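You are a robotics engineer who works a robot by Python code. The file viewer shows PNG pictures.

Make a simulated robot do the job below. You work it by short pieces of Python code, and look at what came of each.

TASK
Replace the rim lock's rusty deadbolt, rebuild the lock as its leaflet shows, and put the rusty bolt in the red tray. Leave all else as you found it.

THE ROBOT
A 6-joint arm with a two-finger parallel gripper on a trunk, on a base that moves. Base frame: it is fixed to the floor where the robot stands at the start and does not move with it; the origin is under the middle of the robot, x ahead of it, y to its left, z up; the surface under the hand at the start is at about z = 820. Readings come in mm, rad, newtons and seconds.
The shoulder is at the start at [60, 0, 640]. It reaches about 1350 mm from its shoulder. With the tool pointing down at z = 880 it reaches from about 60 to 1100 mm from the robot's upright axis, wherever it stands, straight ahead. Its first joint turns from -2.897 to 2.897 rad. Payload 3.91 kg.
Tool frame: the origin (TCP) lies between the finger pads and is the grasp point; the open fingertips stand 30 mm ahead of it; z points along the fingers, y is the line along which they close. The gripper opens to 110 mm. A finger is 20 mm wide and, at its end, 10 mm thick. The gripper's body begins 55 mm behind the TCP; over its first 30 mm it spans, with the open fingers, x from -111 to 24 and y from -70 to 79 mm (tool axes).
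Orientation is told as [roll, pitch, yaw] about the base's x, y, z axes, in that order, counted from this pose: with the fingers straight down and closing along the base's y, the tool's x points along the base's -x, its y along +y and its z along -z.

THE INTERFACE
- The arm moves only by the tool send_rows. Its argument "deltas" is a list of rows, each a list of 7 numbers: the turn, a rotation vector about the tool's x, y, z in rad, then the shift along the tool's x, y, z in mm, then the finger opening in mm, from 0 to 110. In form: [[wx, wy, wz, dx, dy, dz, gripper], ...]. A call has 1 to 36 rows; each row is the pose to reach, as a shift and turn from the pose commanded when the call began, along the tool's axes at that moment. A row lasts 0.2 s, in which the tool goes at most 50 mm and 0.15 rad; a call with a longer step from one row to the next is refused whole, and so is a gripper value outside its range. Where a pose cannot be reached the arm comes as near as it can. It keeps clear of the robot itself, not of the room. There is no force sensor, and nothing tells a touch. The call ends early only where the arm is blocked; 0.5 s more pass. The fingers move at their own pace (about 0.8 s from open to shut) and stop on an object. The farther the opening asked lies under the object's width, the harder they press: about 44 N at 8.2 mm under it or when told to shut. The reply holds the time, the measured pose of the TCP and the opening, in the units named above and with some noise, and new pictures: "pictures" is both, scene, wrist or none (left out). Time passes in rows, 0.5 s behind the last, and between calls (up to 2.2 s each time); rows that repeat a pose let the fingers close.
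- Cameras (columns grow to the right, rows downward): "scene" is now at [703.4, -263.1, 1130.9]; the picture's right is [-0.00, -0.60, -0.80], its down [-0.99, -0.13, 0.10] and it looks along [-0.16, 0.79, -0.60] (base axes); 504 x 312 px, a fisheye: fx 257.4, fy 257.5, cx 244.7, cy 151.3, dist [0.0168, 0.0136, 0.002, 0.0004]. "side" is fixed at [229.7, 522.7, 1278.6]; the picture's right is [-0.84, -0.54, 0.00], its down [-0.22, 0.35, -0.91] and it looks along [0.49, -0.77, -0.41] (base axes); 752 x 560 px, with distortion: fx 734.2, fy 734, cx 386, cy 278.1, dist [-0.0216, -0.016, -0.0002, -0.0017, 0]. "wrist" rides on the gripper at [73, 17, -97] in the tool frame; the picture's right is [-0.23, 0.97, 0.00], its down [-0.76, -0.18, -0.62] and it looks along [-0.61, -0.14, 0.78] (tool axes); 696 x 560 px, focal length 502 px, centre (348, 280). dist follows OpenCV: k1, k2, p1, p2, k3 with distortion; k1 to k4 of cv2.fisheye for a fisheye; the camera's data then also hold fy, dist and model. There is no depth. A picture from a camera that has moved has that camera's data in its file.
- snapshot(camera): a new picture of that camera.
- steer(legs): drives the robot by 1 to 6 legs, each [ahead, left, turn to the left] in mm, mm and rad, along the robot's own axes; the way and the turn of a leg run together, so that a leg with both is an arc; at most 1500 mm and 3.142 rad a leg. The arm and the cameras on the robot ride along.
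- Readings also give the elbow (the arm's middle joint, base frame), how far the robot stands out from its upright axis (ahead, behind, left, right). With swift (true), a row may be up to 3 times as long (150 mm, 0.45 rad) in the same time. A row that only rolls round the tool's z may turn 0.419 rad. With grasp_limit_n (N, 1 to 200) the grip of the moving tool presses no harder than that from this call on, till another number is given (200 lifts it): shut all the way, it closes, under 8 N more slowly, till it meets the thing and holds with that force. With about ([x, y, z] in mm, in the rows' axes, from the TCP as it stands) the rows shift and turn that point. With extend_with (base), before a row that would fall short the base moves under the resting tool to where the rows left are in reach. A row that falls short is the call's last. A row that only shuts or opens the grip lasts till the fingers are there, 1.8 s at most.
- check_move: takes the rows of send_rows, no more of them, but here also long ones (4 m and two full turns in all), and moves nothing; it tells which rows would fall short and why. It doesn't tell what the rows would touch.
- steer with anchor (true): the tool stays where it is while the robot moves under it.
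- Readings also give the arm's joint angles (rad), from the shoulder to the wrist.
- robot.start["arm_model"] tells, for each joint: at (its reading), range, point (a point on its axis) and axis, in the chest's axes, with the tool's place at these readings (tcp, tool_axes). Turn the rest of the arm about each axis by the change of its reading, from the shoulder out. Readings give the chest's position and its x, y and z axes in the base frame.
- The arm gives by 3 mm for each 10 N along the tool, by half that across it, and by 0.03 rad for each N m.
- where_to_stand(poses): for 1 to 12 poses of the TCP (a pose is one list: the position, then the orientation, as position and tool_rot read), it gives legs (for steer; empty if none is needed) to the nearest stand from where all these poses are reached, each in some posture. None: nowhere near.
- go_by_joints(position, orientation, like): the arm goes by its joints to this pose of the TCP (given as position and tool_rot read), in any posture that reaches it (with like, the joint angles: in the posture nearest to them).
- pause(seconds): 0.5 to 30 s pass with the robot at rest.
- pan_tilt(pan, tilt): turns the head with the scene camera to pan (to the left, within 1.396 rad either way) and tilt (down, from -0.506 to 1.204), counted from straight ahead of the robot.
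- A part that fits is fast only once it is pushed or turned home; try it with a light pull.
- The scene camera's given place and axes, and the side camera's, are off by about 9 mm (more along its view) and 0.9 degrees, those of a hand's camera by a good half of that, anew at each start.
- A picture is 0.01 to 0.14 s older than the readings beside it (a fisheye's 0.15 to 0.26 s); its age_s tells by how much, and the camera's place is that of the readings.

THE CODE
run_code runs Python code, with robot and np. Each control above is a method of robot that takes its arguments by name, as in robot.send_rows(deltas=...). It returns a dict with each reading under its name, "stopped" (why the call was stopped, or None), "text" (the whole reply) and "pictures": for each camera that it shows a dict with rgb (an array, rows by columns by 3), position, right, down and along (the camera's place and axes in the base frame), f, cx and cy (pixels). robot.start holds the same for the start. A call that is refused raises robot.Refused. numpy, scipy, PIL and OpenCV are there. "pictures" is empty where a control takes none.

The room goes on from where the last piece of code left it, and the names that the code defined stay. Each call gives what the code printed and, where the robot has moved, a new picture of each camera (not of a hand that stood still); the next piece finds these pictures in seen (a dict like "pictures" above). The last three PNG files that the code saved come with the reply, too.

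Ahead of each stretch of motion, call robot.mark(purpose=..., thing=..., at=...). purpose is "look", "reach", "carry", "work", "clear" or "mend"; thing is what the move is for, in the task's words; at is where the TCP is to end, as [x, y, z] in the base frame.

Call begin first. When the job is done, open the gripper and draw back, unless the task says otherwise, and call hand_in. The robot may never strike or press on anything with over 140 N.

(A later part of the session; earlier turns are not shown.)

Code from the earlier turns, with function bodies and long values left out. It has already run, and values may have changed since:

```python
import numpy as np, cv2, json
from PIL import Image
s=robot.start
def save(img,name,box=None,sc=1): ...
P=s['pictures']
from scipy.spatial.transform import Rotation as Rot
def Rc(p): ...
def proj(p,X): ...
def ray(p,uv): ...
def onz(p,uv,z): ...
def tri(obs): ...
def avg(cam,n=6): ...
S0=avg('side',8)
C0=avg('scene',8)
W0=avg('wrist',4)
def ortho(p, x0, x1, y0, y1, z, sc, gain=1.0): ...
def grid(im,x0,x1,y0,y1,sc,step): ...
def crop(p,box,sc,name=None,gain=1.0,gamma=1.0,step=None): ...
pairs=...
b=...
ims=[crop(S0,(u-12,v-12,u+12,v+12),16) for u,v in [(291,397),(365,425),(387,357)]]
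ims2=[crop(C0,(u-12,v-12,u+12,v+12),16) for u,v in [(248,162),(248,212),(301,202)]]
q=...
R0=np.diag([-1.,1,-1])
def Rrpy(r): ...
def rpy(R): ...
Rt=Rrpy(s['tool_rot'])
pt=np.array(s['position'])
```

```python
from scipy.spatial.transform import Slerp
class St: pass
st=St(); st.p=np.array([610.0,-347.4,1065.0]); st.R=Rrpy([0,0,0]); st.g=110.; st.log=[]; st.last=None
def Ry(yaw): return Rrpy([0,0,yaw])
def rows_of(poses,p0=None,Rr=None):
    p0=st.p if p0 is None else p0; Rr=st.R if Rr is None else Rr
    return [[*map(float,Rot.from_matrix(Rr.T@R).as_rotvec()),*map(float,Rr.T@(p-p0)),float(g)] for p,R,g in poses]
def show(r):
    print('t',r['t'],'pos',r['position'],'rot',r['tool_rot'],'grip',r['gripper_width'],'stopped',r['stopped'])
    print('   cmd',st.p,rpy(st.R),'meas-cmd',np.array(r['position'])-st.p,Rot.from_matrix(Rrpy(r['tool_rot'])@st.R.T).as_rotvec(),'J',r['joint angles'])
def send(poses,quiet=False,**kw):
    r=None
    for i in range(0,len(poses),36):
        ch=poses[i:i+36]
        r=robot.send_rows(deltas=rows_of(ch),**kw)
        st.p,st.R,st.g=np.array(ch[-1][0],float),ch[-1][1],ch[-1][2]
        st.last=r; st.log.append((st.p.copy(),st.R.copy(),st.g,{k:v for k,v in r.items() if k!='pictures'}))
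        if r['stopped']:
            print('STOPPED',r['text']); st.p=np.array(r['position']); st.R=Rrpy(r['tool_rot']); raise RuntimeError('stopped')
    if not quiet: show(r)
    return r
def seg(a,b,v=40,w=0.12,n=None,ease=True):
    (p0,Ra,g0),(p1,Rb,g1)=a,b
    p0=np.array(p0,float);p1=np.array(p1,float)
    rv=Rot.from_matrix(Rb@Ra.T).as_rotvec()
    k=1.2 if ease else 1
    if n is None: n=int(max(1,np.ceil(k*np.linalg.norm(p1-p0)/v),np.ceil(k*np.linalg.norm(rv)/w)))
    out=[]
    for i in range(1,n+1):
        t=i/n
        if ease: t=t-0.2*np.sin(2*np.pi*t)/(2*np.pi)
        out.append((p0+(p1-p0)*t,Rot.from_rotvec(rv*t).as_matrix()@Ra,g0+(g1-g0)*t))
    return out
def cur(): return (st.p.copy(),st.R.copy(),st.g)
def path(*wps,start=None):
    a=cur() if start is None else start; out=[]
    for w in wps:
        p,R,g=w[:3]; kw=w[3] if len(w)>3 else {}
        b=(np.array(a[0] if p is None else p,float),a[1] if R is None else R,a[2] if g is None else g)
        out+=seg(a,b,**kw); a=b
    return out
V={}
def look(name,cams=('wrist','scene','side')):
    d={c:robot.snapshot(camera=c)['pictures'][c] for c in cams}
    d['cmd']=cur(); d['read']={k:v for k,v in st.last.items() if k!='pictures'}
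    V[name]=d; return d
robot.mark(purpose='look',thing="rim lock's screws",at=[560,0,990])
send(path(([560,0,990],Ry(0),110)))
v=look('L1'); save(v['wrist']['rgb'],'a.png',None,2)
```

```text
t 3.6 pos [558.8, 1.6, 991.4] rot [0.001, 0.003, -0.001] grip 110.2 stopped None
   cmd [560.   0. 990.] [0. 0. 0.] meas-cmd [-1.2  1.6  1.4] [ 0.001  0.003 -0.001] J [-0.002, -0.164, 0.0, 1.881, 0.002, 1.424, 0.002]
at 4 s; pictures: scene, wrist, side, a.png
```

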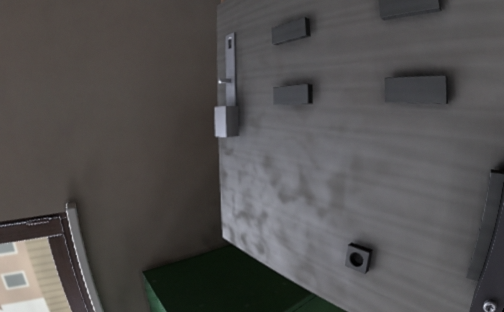

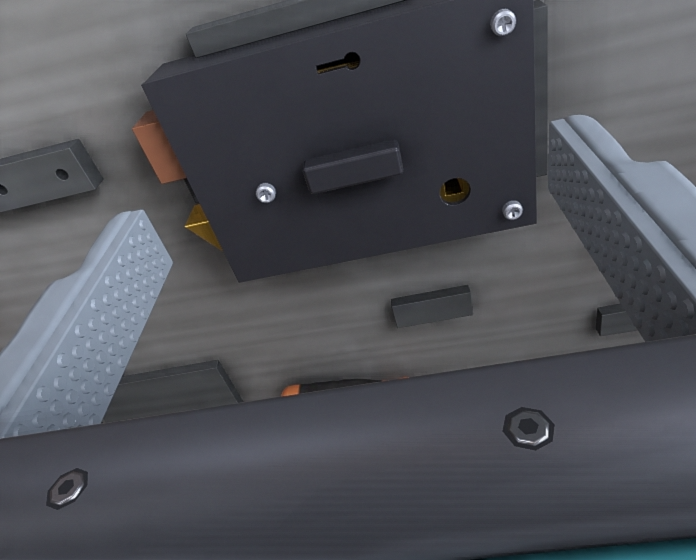

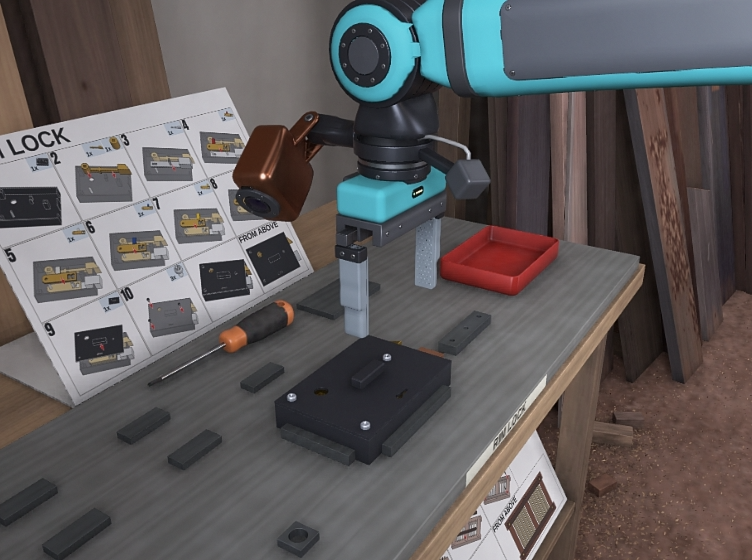

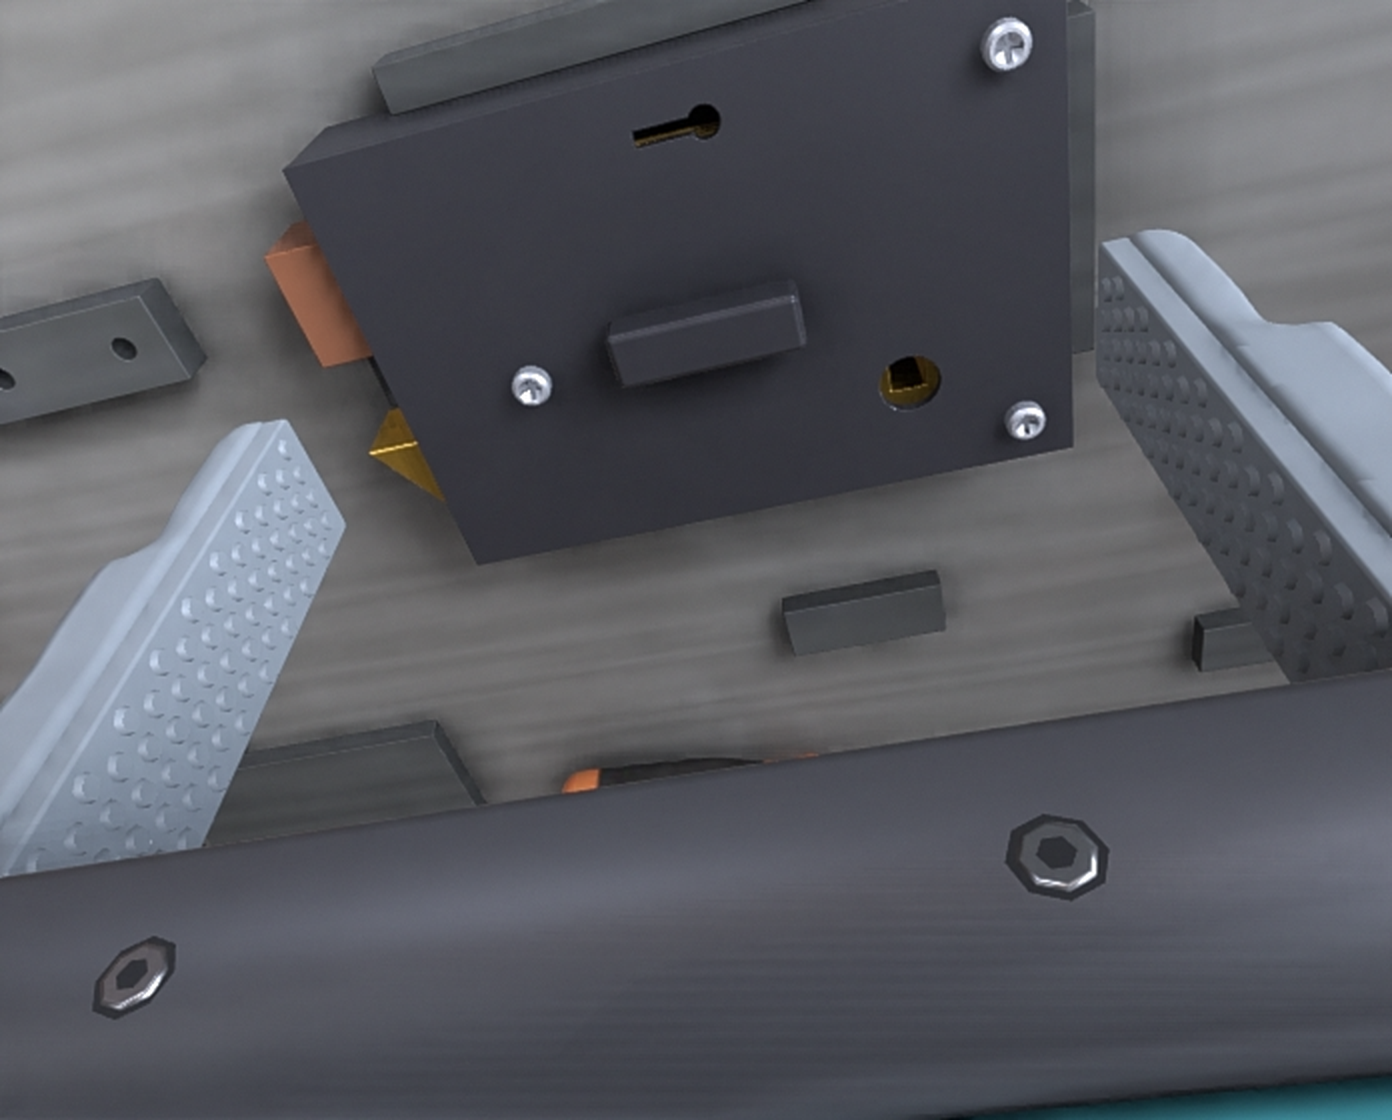

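```python
w=V['L1']['wrist']
ims=[crop(w,(u-20,v_-20,u+20,v_+20),11,step=10) for u,v_ in [(512,210),(503,22),(266,193)]]
Image.fromarray(np.hstack(ims)).save('a.png')
for k,uv in {'scrA':(513,211),'scrB':(504,23),'scrC':(265.5,194),'h1':(62,174.5),'hub':(455,191)}.items():
    print(k,'side',*tri([(S0,pairs[k][0]),(w,uv)]),'scene',*tri([(C0,pairs[k][1]),(w,uv)]))
print(tri([(S0,pairs['blk'][0]),(V['L1']['scene'],(357,259))]),tri([(C0,pairs['blk'][1]),(V['L1']['scene'],(357,259))]))
# rectify leaflet
src=np.float32([[225.5,87.5],[313.5,271],[75,404.5],[0,0]])
# use grid corners
src=np.float32([[230,107],[307.5,270],[80,395],[48.5,153]])
H=cv2.getPerspectiveTransform(np.float32([[1600,0],[1600,1050],[0,1050],[400,0]]),src)
im=cv2.warpPerspective(S0['rgb'],H,(1640,1080),flags=cv2.INTER_CUBIC|cv2.WARP_INVERSE_MAP)
Image.fromarray(im).save('b.png')
```

```text
scrA side [627.67   66.116 880.575] [1.99, 1.99] scene [621.734  62.738 880.218] [3.96, 3.96]
scrB side [542.555  65.094 880.626] [1.61, 1.61] scene [536.77   60.655 881.716] [5.0, 5.0]
scrC side [590.246 -46.324 882.202] [1.38, 1.38] scene [586.603 -50.776 878.232] [4.98, 4.98]
h1 side [ 565.25  -146.057  863.71 ] [0.46, 0.46] scene [ 564.135 -157.271  854.21 ] [5.63, 5.63]
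hub side [611.552  40.222 878.943] [2.13, 2.13] scene [606.002  36.973 877.745] [4.2, 4.2]
(array([522.415, 181.235, 855.806]), [6.75, 6.75]) (array([517.117, 176.36 , 856.805]), [0.78, 0.78])
at 4 s; pictures: a.png, b.png
```

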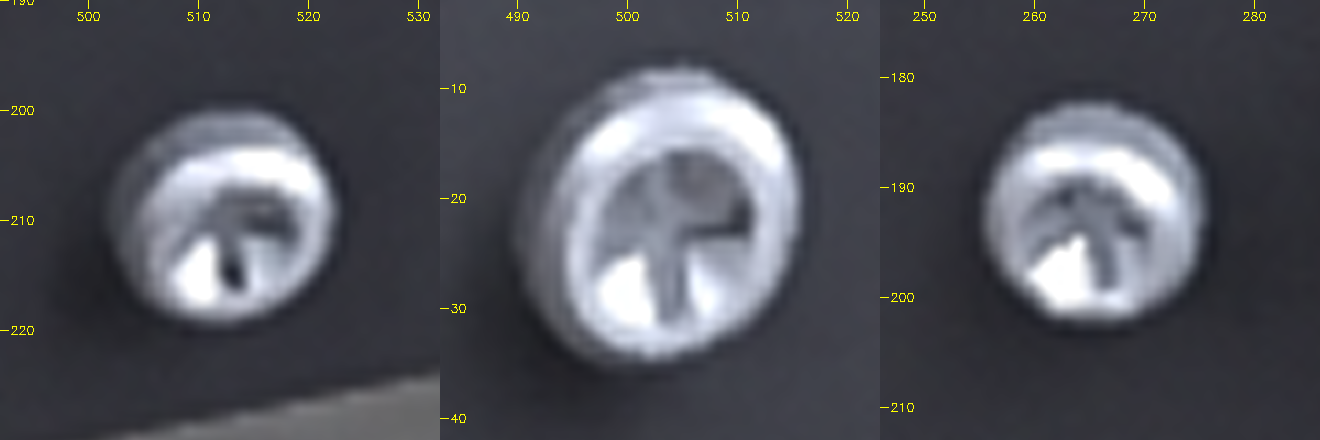

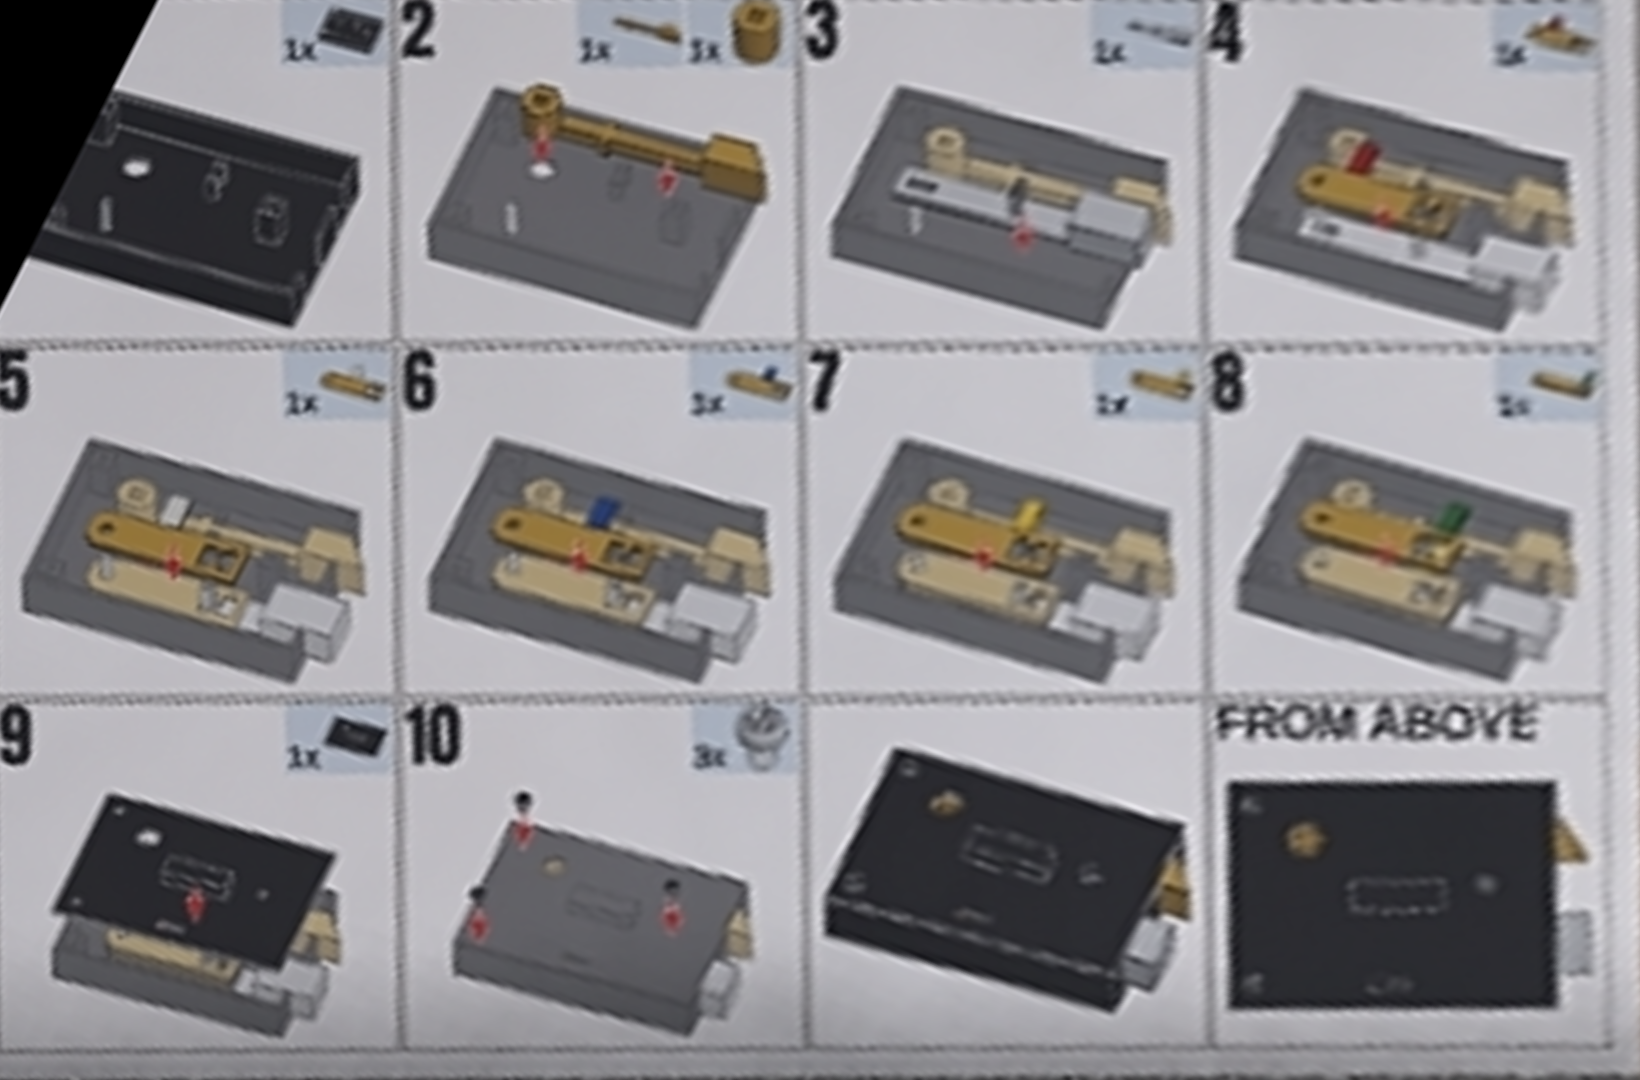

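```python
def toolpose(d): 
    r=d['read']; return np.array(r['position']),Rrpy(r['tool_rot'])
V['L0']={'wrist':W0,'scene':C0,'side':S0,'read':{k:v for k,v in s.items() if k!='pictures'},'cmd':(np.array([610.0,-347.4,1065.0]),Ry(0),110)}
for n in ['L0','L1']:
    pt,Rt=toolpose(V[n])
    for c in ['wrist','scene']:
        p=V[n][c]; print(n,c,Rt.T@(p['position']-pt),Rot.from_matrix(Rt.T@Rc(p)).as_rotvec().round(4).tolist())
pt,Rt=toolpose(V['L1']); w=V['L1']['wrist']
for X in [(10,-55,30),(-10,-55,30),(10,55,30),(-10,55,30),(10,-55,0),(-10,-55,0),(10,55,0),(-10,55,0)]:
    print(X,proj(w,pt+Rt@np.array(X)))
a=np.hstack([crop(w,(110,190,190,280),8,step=10),crop(w,(530,110,610,200),8,step=10)])
Image.fromarray(a).save('a.png')
a=np.hstack([crop(W0,(110,190,190,280),8,step=10),crop(W0,(530,110,610,200),8,step=10)])
Image.fromarray(a).save('b.png')
crop(V['L1']['side'],(220,100,500,350),5,'c.png',step=20)
```

```text
L0 wrist [ 72.708  16.325 -97.266] [-0.4785, -0.6037, 1.722]
L0 scene [-93.018  84.459 -66.095] [-0.8407, -0.6073, -1.5205]
L1 wrist [ 72.509  14.826 -98.068] [-0.4802, -0.6037, 1.7223]
L1 scene [-93.216  83.46  -66.897] [-0.8412, -0.6068, -1.5201]
(10, -55, 30) [[164.893 211.786]]
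(-10, -55, 30) [[193.011 264.701]]
(10, 55, 30) [[549.888 129.974]]
(-10, 55, 30) [[548.61  195.453]]
(10, -55, 0) [[130.476 274.547]]
(-10, -55, 0) [[166.48  330.945]]
(10, 55, 0) [[593.354 184.076]]
(-10, 55, 0) [[587.461 256.783]]
at 4 s; pictures: a.png, b.png, c.png
```

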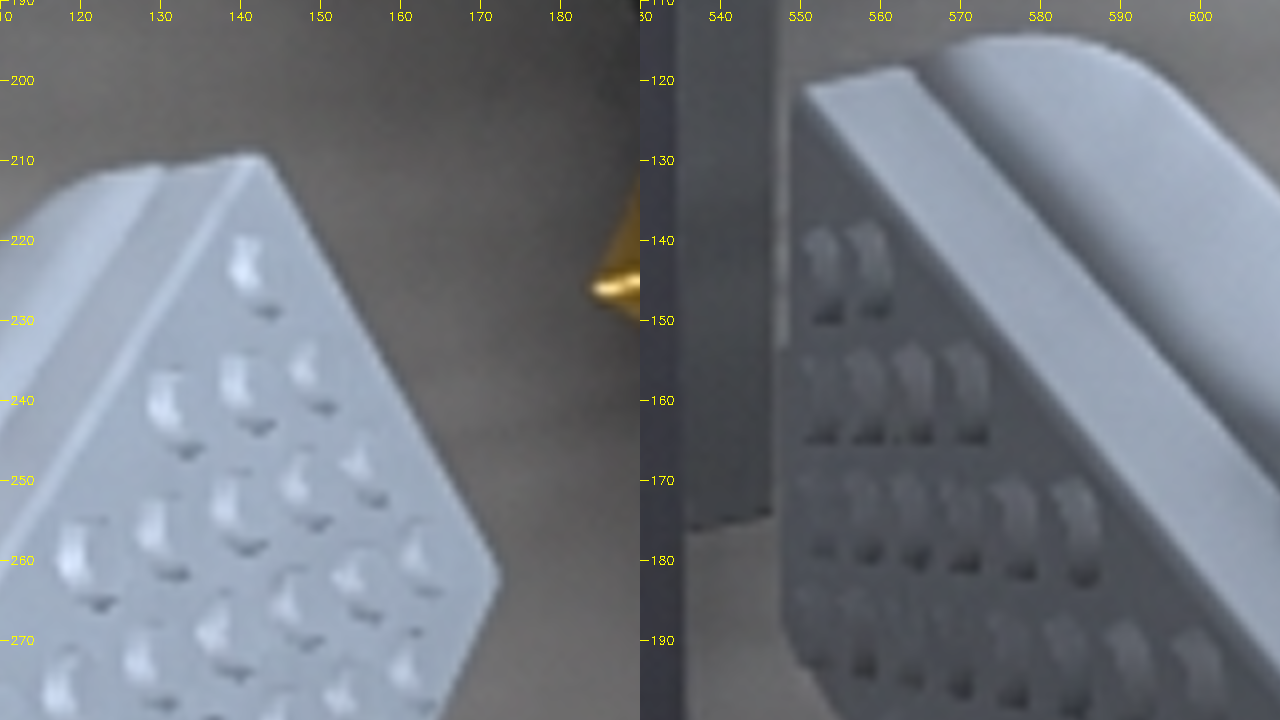

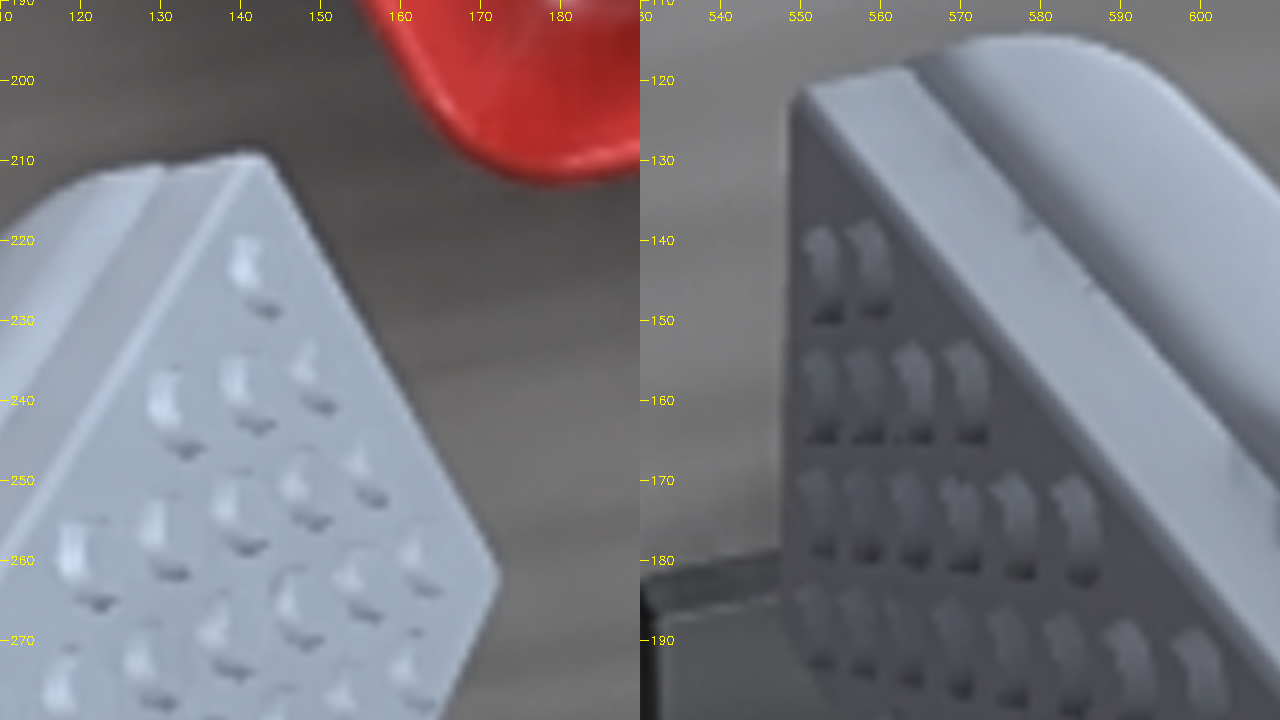

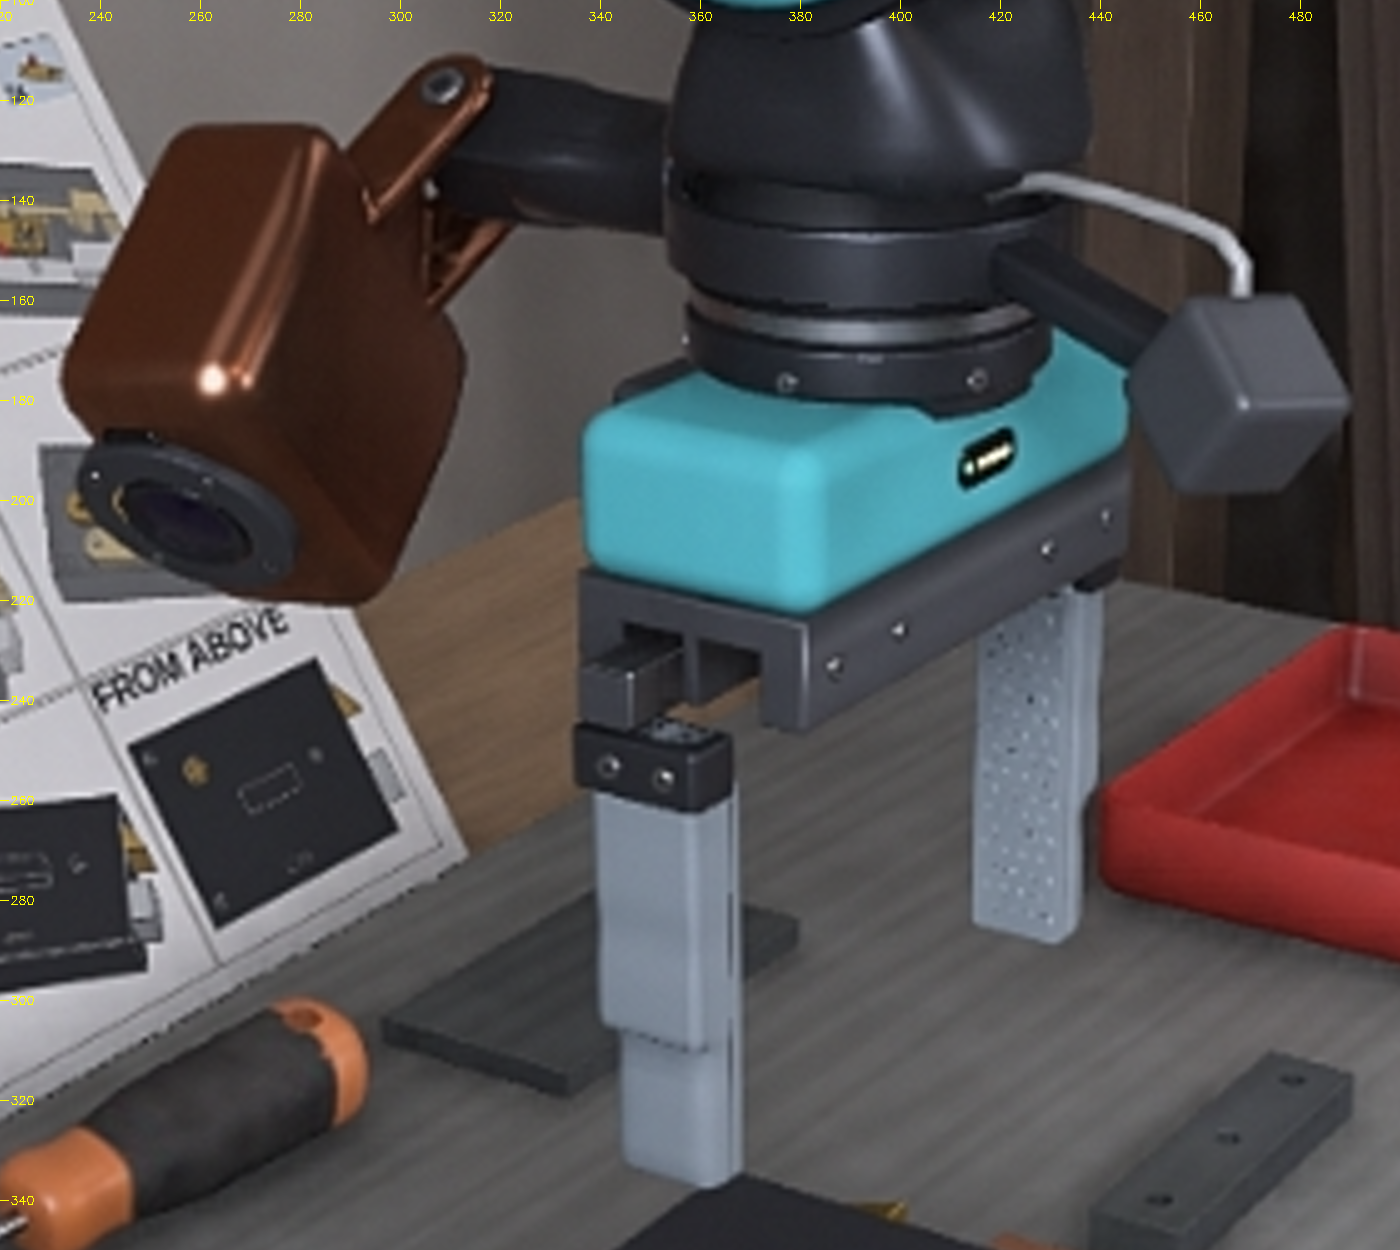

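```python
robot.mark(purpose='look',thing="rim lock's screws",at=[560,0,990])
r=robot.pan_tilt(pan=0.0,tilt=0.62); st.last=r
print(r['text'])
v=look('L2')
pt,Rt=toolpose(v)
for c in ['wrist','scene']:
    p=v[c]; print(c,Rt.T@(p['position']-pt),Rot.from_matrix(Rt.T@Rc(p)).as_rotvec().round(4).tolist())
save(v['scene']['rgb'],'a.png',None,3)
```

```text
t: 5.1
position: [558.8, 1.6, 991.3]
tool_rot: [-0.001, 0.003, -0.001]
gripper_width: 110.2
joint angles: [-0.002, -0.164, 0.0, 1.881, 0.0, 1.424, 0.002]
elbow: [6.3, 0.6, 1229.6]
robot x, y, heading: [-1.1, -0.1, 0.004]
stands out: [669.0, 305.0, 305.0, 305.0]
chest position: [60.9, -1.1, 638.8]
chest axes: [[1.0, 0.0, -0.0022], [0.0, 1.0, 0.0], [0.0022, 0.0, 1.0]]
head pan, tilt: [0.178, 0.531]
cut short: leg 1
wrist [ 72.409  14.63  -98.098] [-0.4813, -0.6018, 1.7231]
scene [-54.69   17.324 -31.082] [-0.5544, 0.279, -1.5746]
at 5 s; pictures: scene, wrist, side, a.png
```

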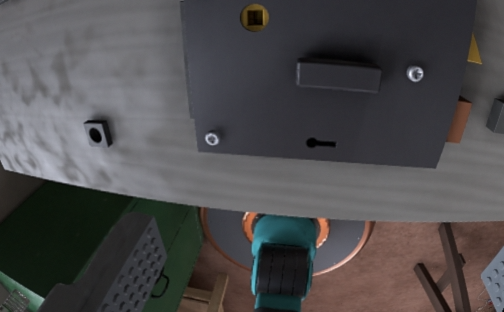

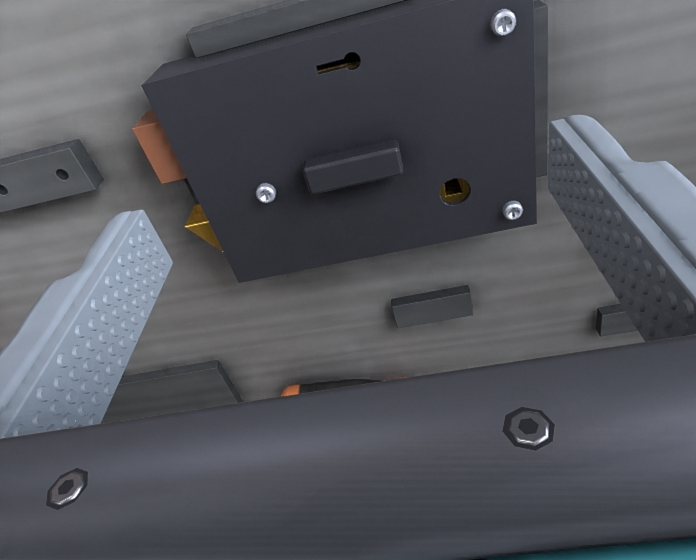

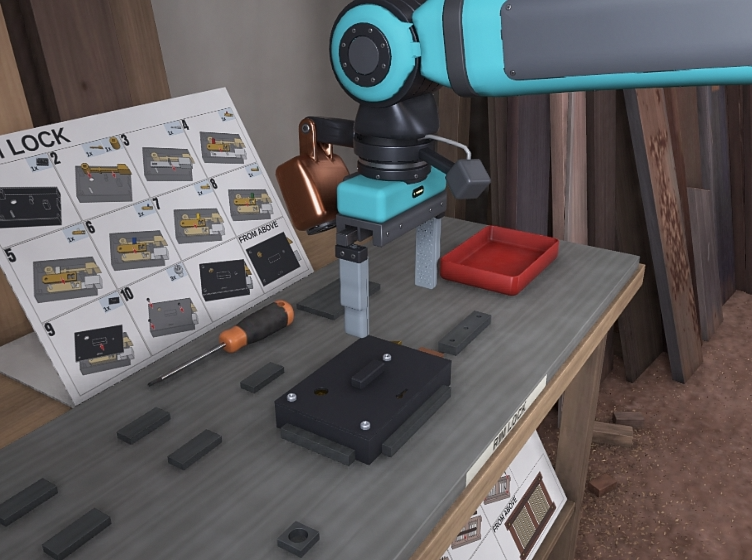

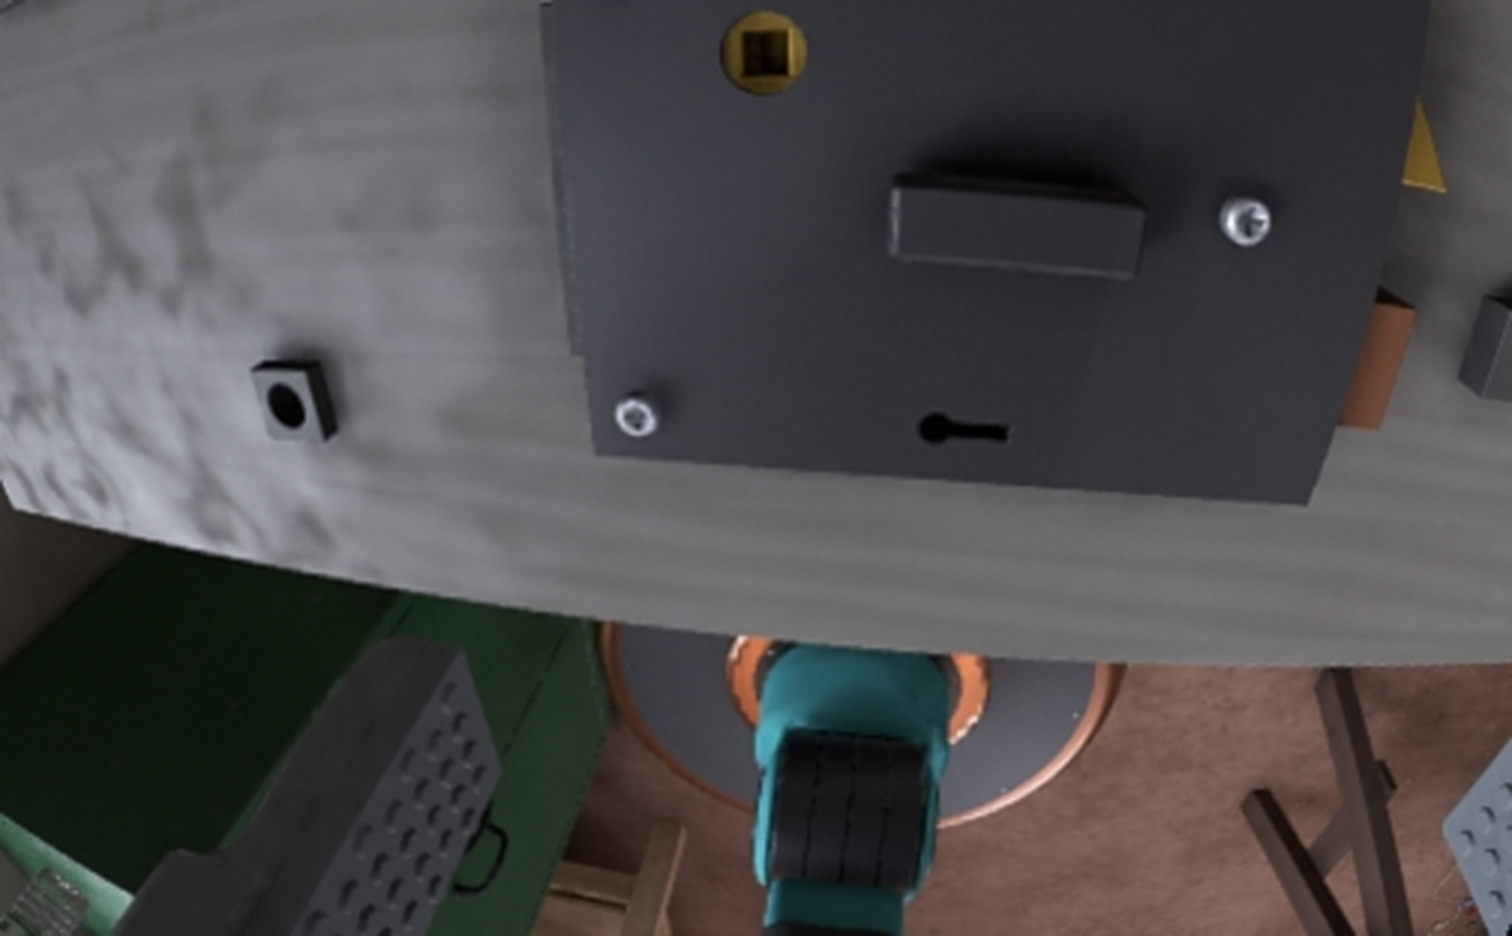

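```python
robot.mark(purpose='reach',thing="near corner screw of the lock's cover",at=[540,62,908])
send(path(([550,35,965],Ry(-1.4),60,dict(w=0.14))))
look('L3')
send(path(([540,62,940],Ry(-2.8),20,dict(w=0.14))))
look('L4')
save(V['L3']['wrist']['rgb'],'a.png',None,2); save(V['L3']['scene']['rgb'],'b.png',None,3);save(V['L4']['wrist']['rgb'],'c.png',None,2)
for n in ['L3','L4']:
    pt,Rt=toolpose(V[n])
    for c in ['wrist','scene']:
        p=V[n][c]; print(n,c,Rt.T@(p['position']-pt),Rot.from_matrix(Rt.T@Rc(p)).as_rotvec().round(4).tolist())
```

```text
t 8.1 pos [549.3, 37.4, 965.3] rot [-0.002, 0.0, -1.403] grip 60.1 stopped None
   cmd [550.  35. 965.] [ 0.   0.  -1.4] meas-cmd [-0.7  2.4  0.3] [-0.     0.002 -0.003] J [-0.075, -0.175, 0.0, 1.939, 0.0, 1.379, 1.478]
t 11.1 pos [539.3, 62.3, 940.8] rot [0.002, -0.003, -2.801] grip 20.1 stopped None
   cmd [540.  62. 940.] [ 0.   0.  -2.8] meas-cmd [-0.7  0.3  0.8] [-0.003  0.002 -0.001] J [-0.133, -0.182, 0.0, 1.99, -0.002, 1.335, 2.934]
L3 wrist [ 70.319  16.382 -97.533] [-0.4752, -0.6034, 1.7246]
L3 scene [-55.301  17.448 -30.835] [-0.553, 0.2812, -1.5732]
L4 wrist [ 71.964  17.844 -96.881] [-0.4776, -0.6043, 1.7243]
L4 scene [-54.524  16.842 -30.403] [-0.5524, 0.2809, -1.5731]
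at 11 s; pictures: scene, wrist, side, a.png, b.png, c.png
```

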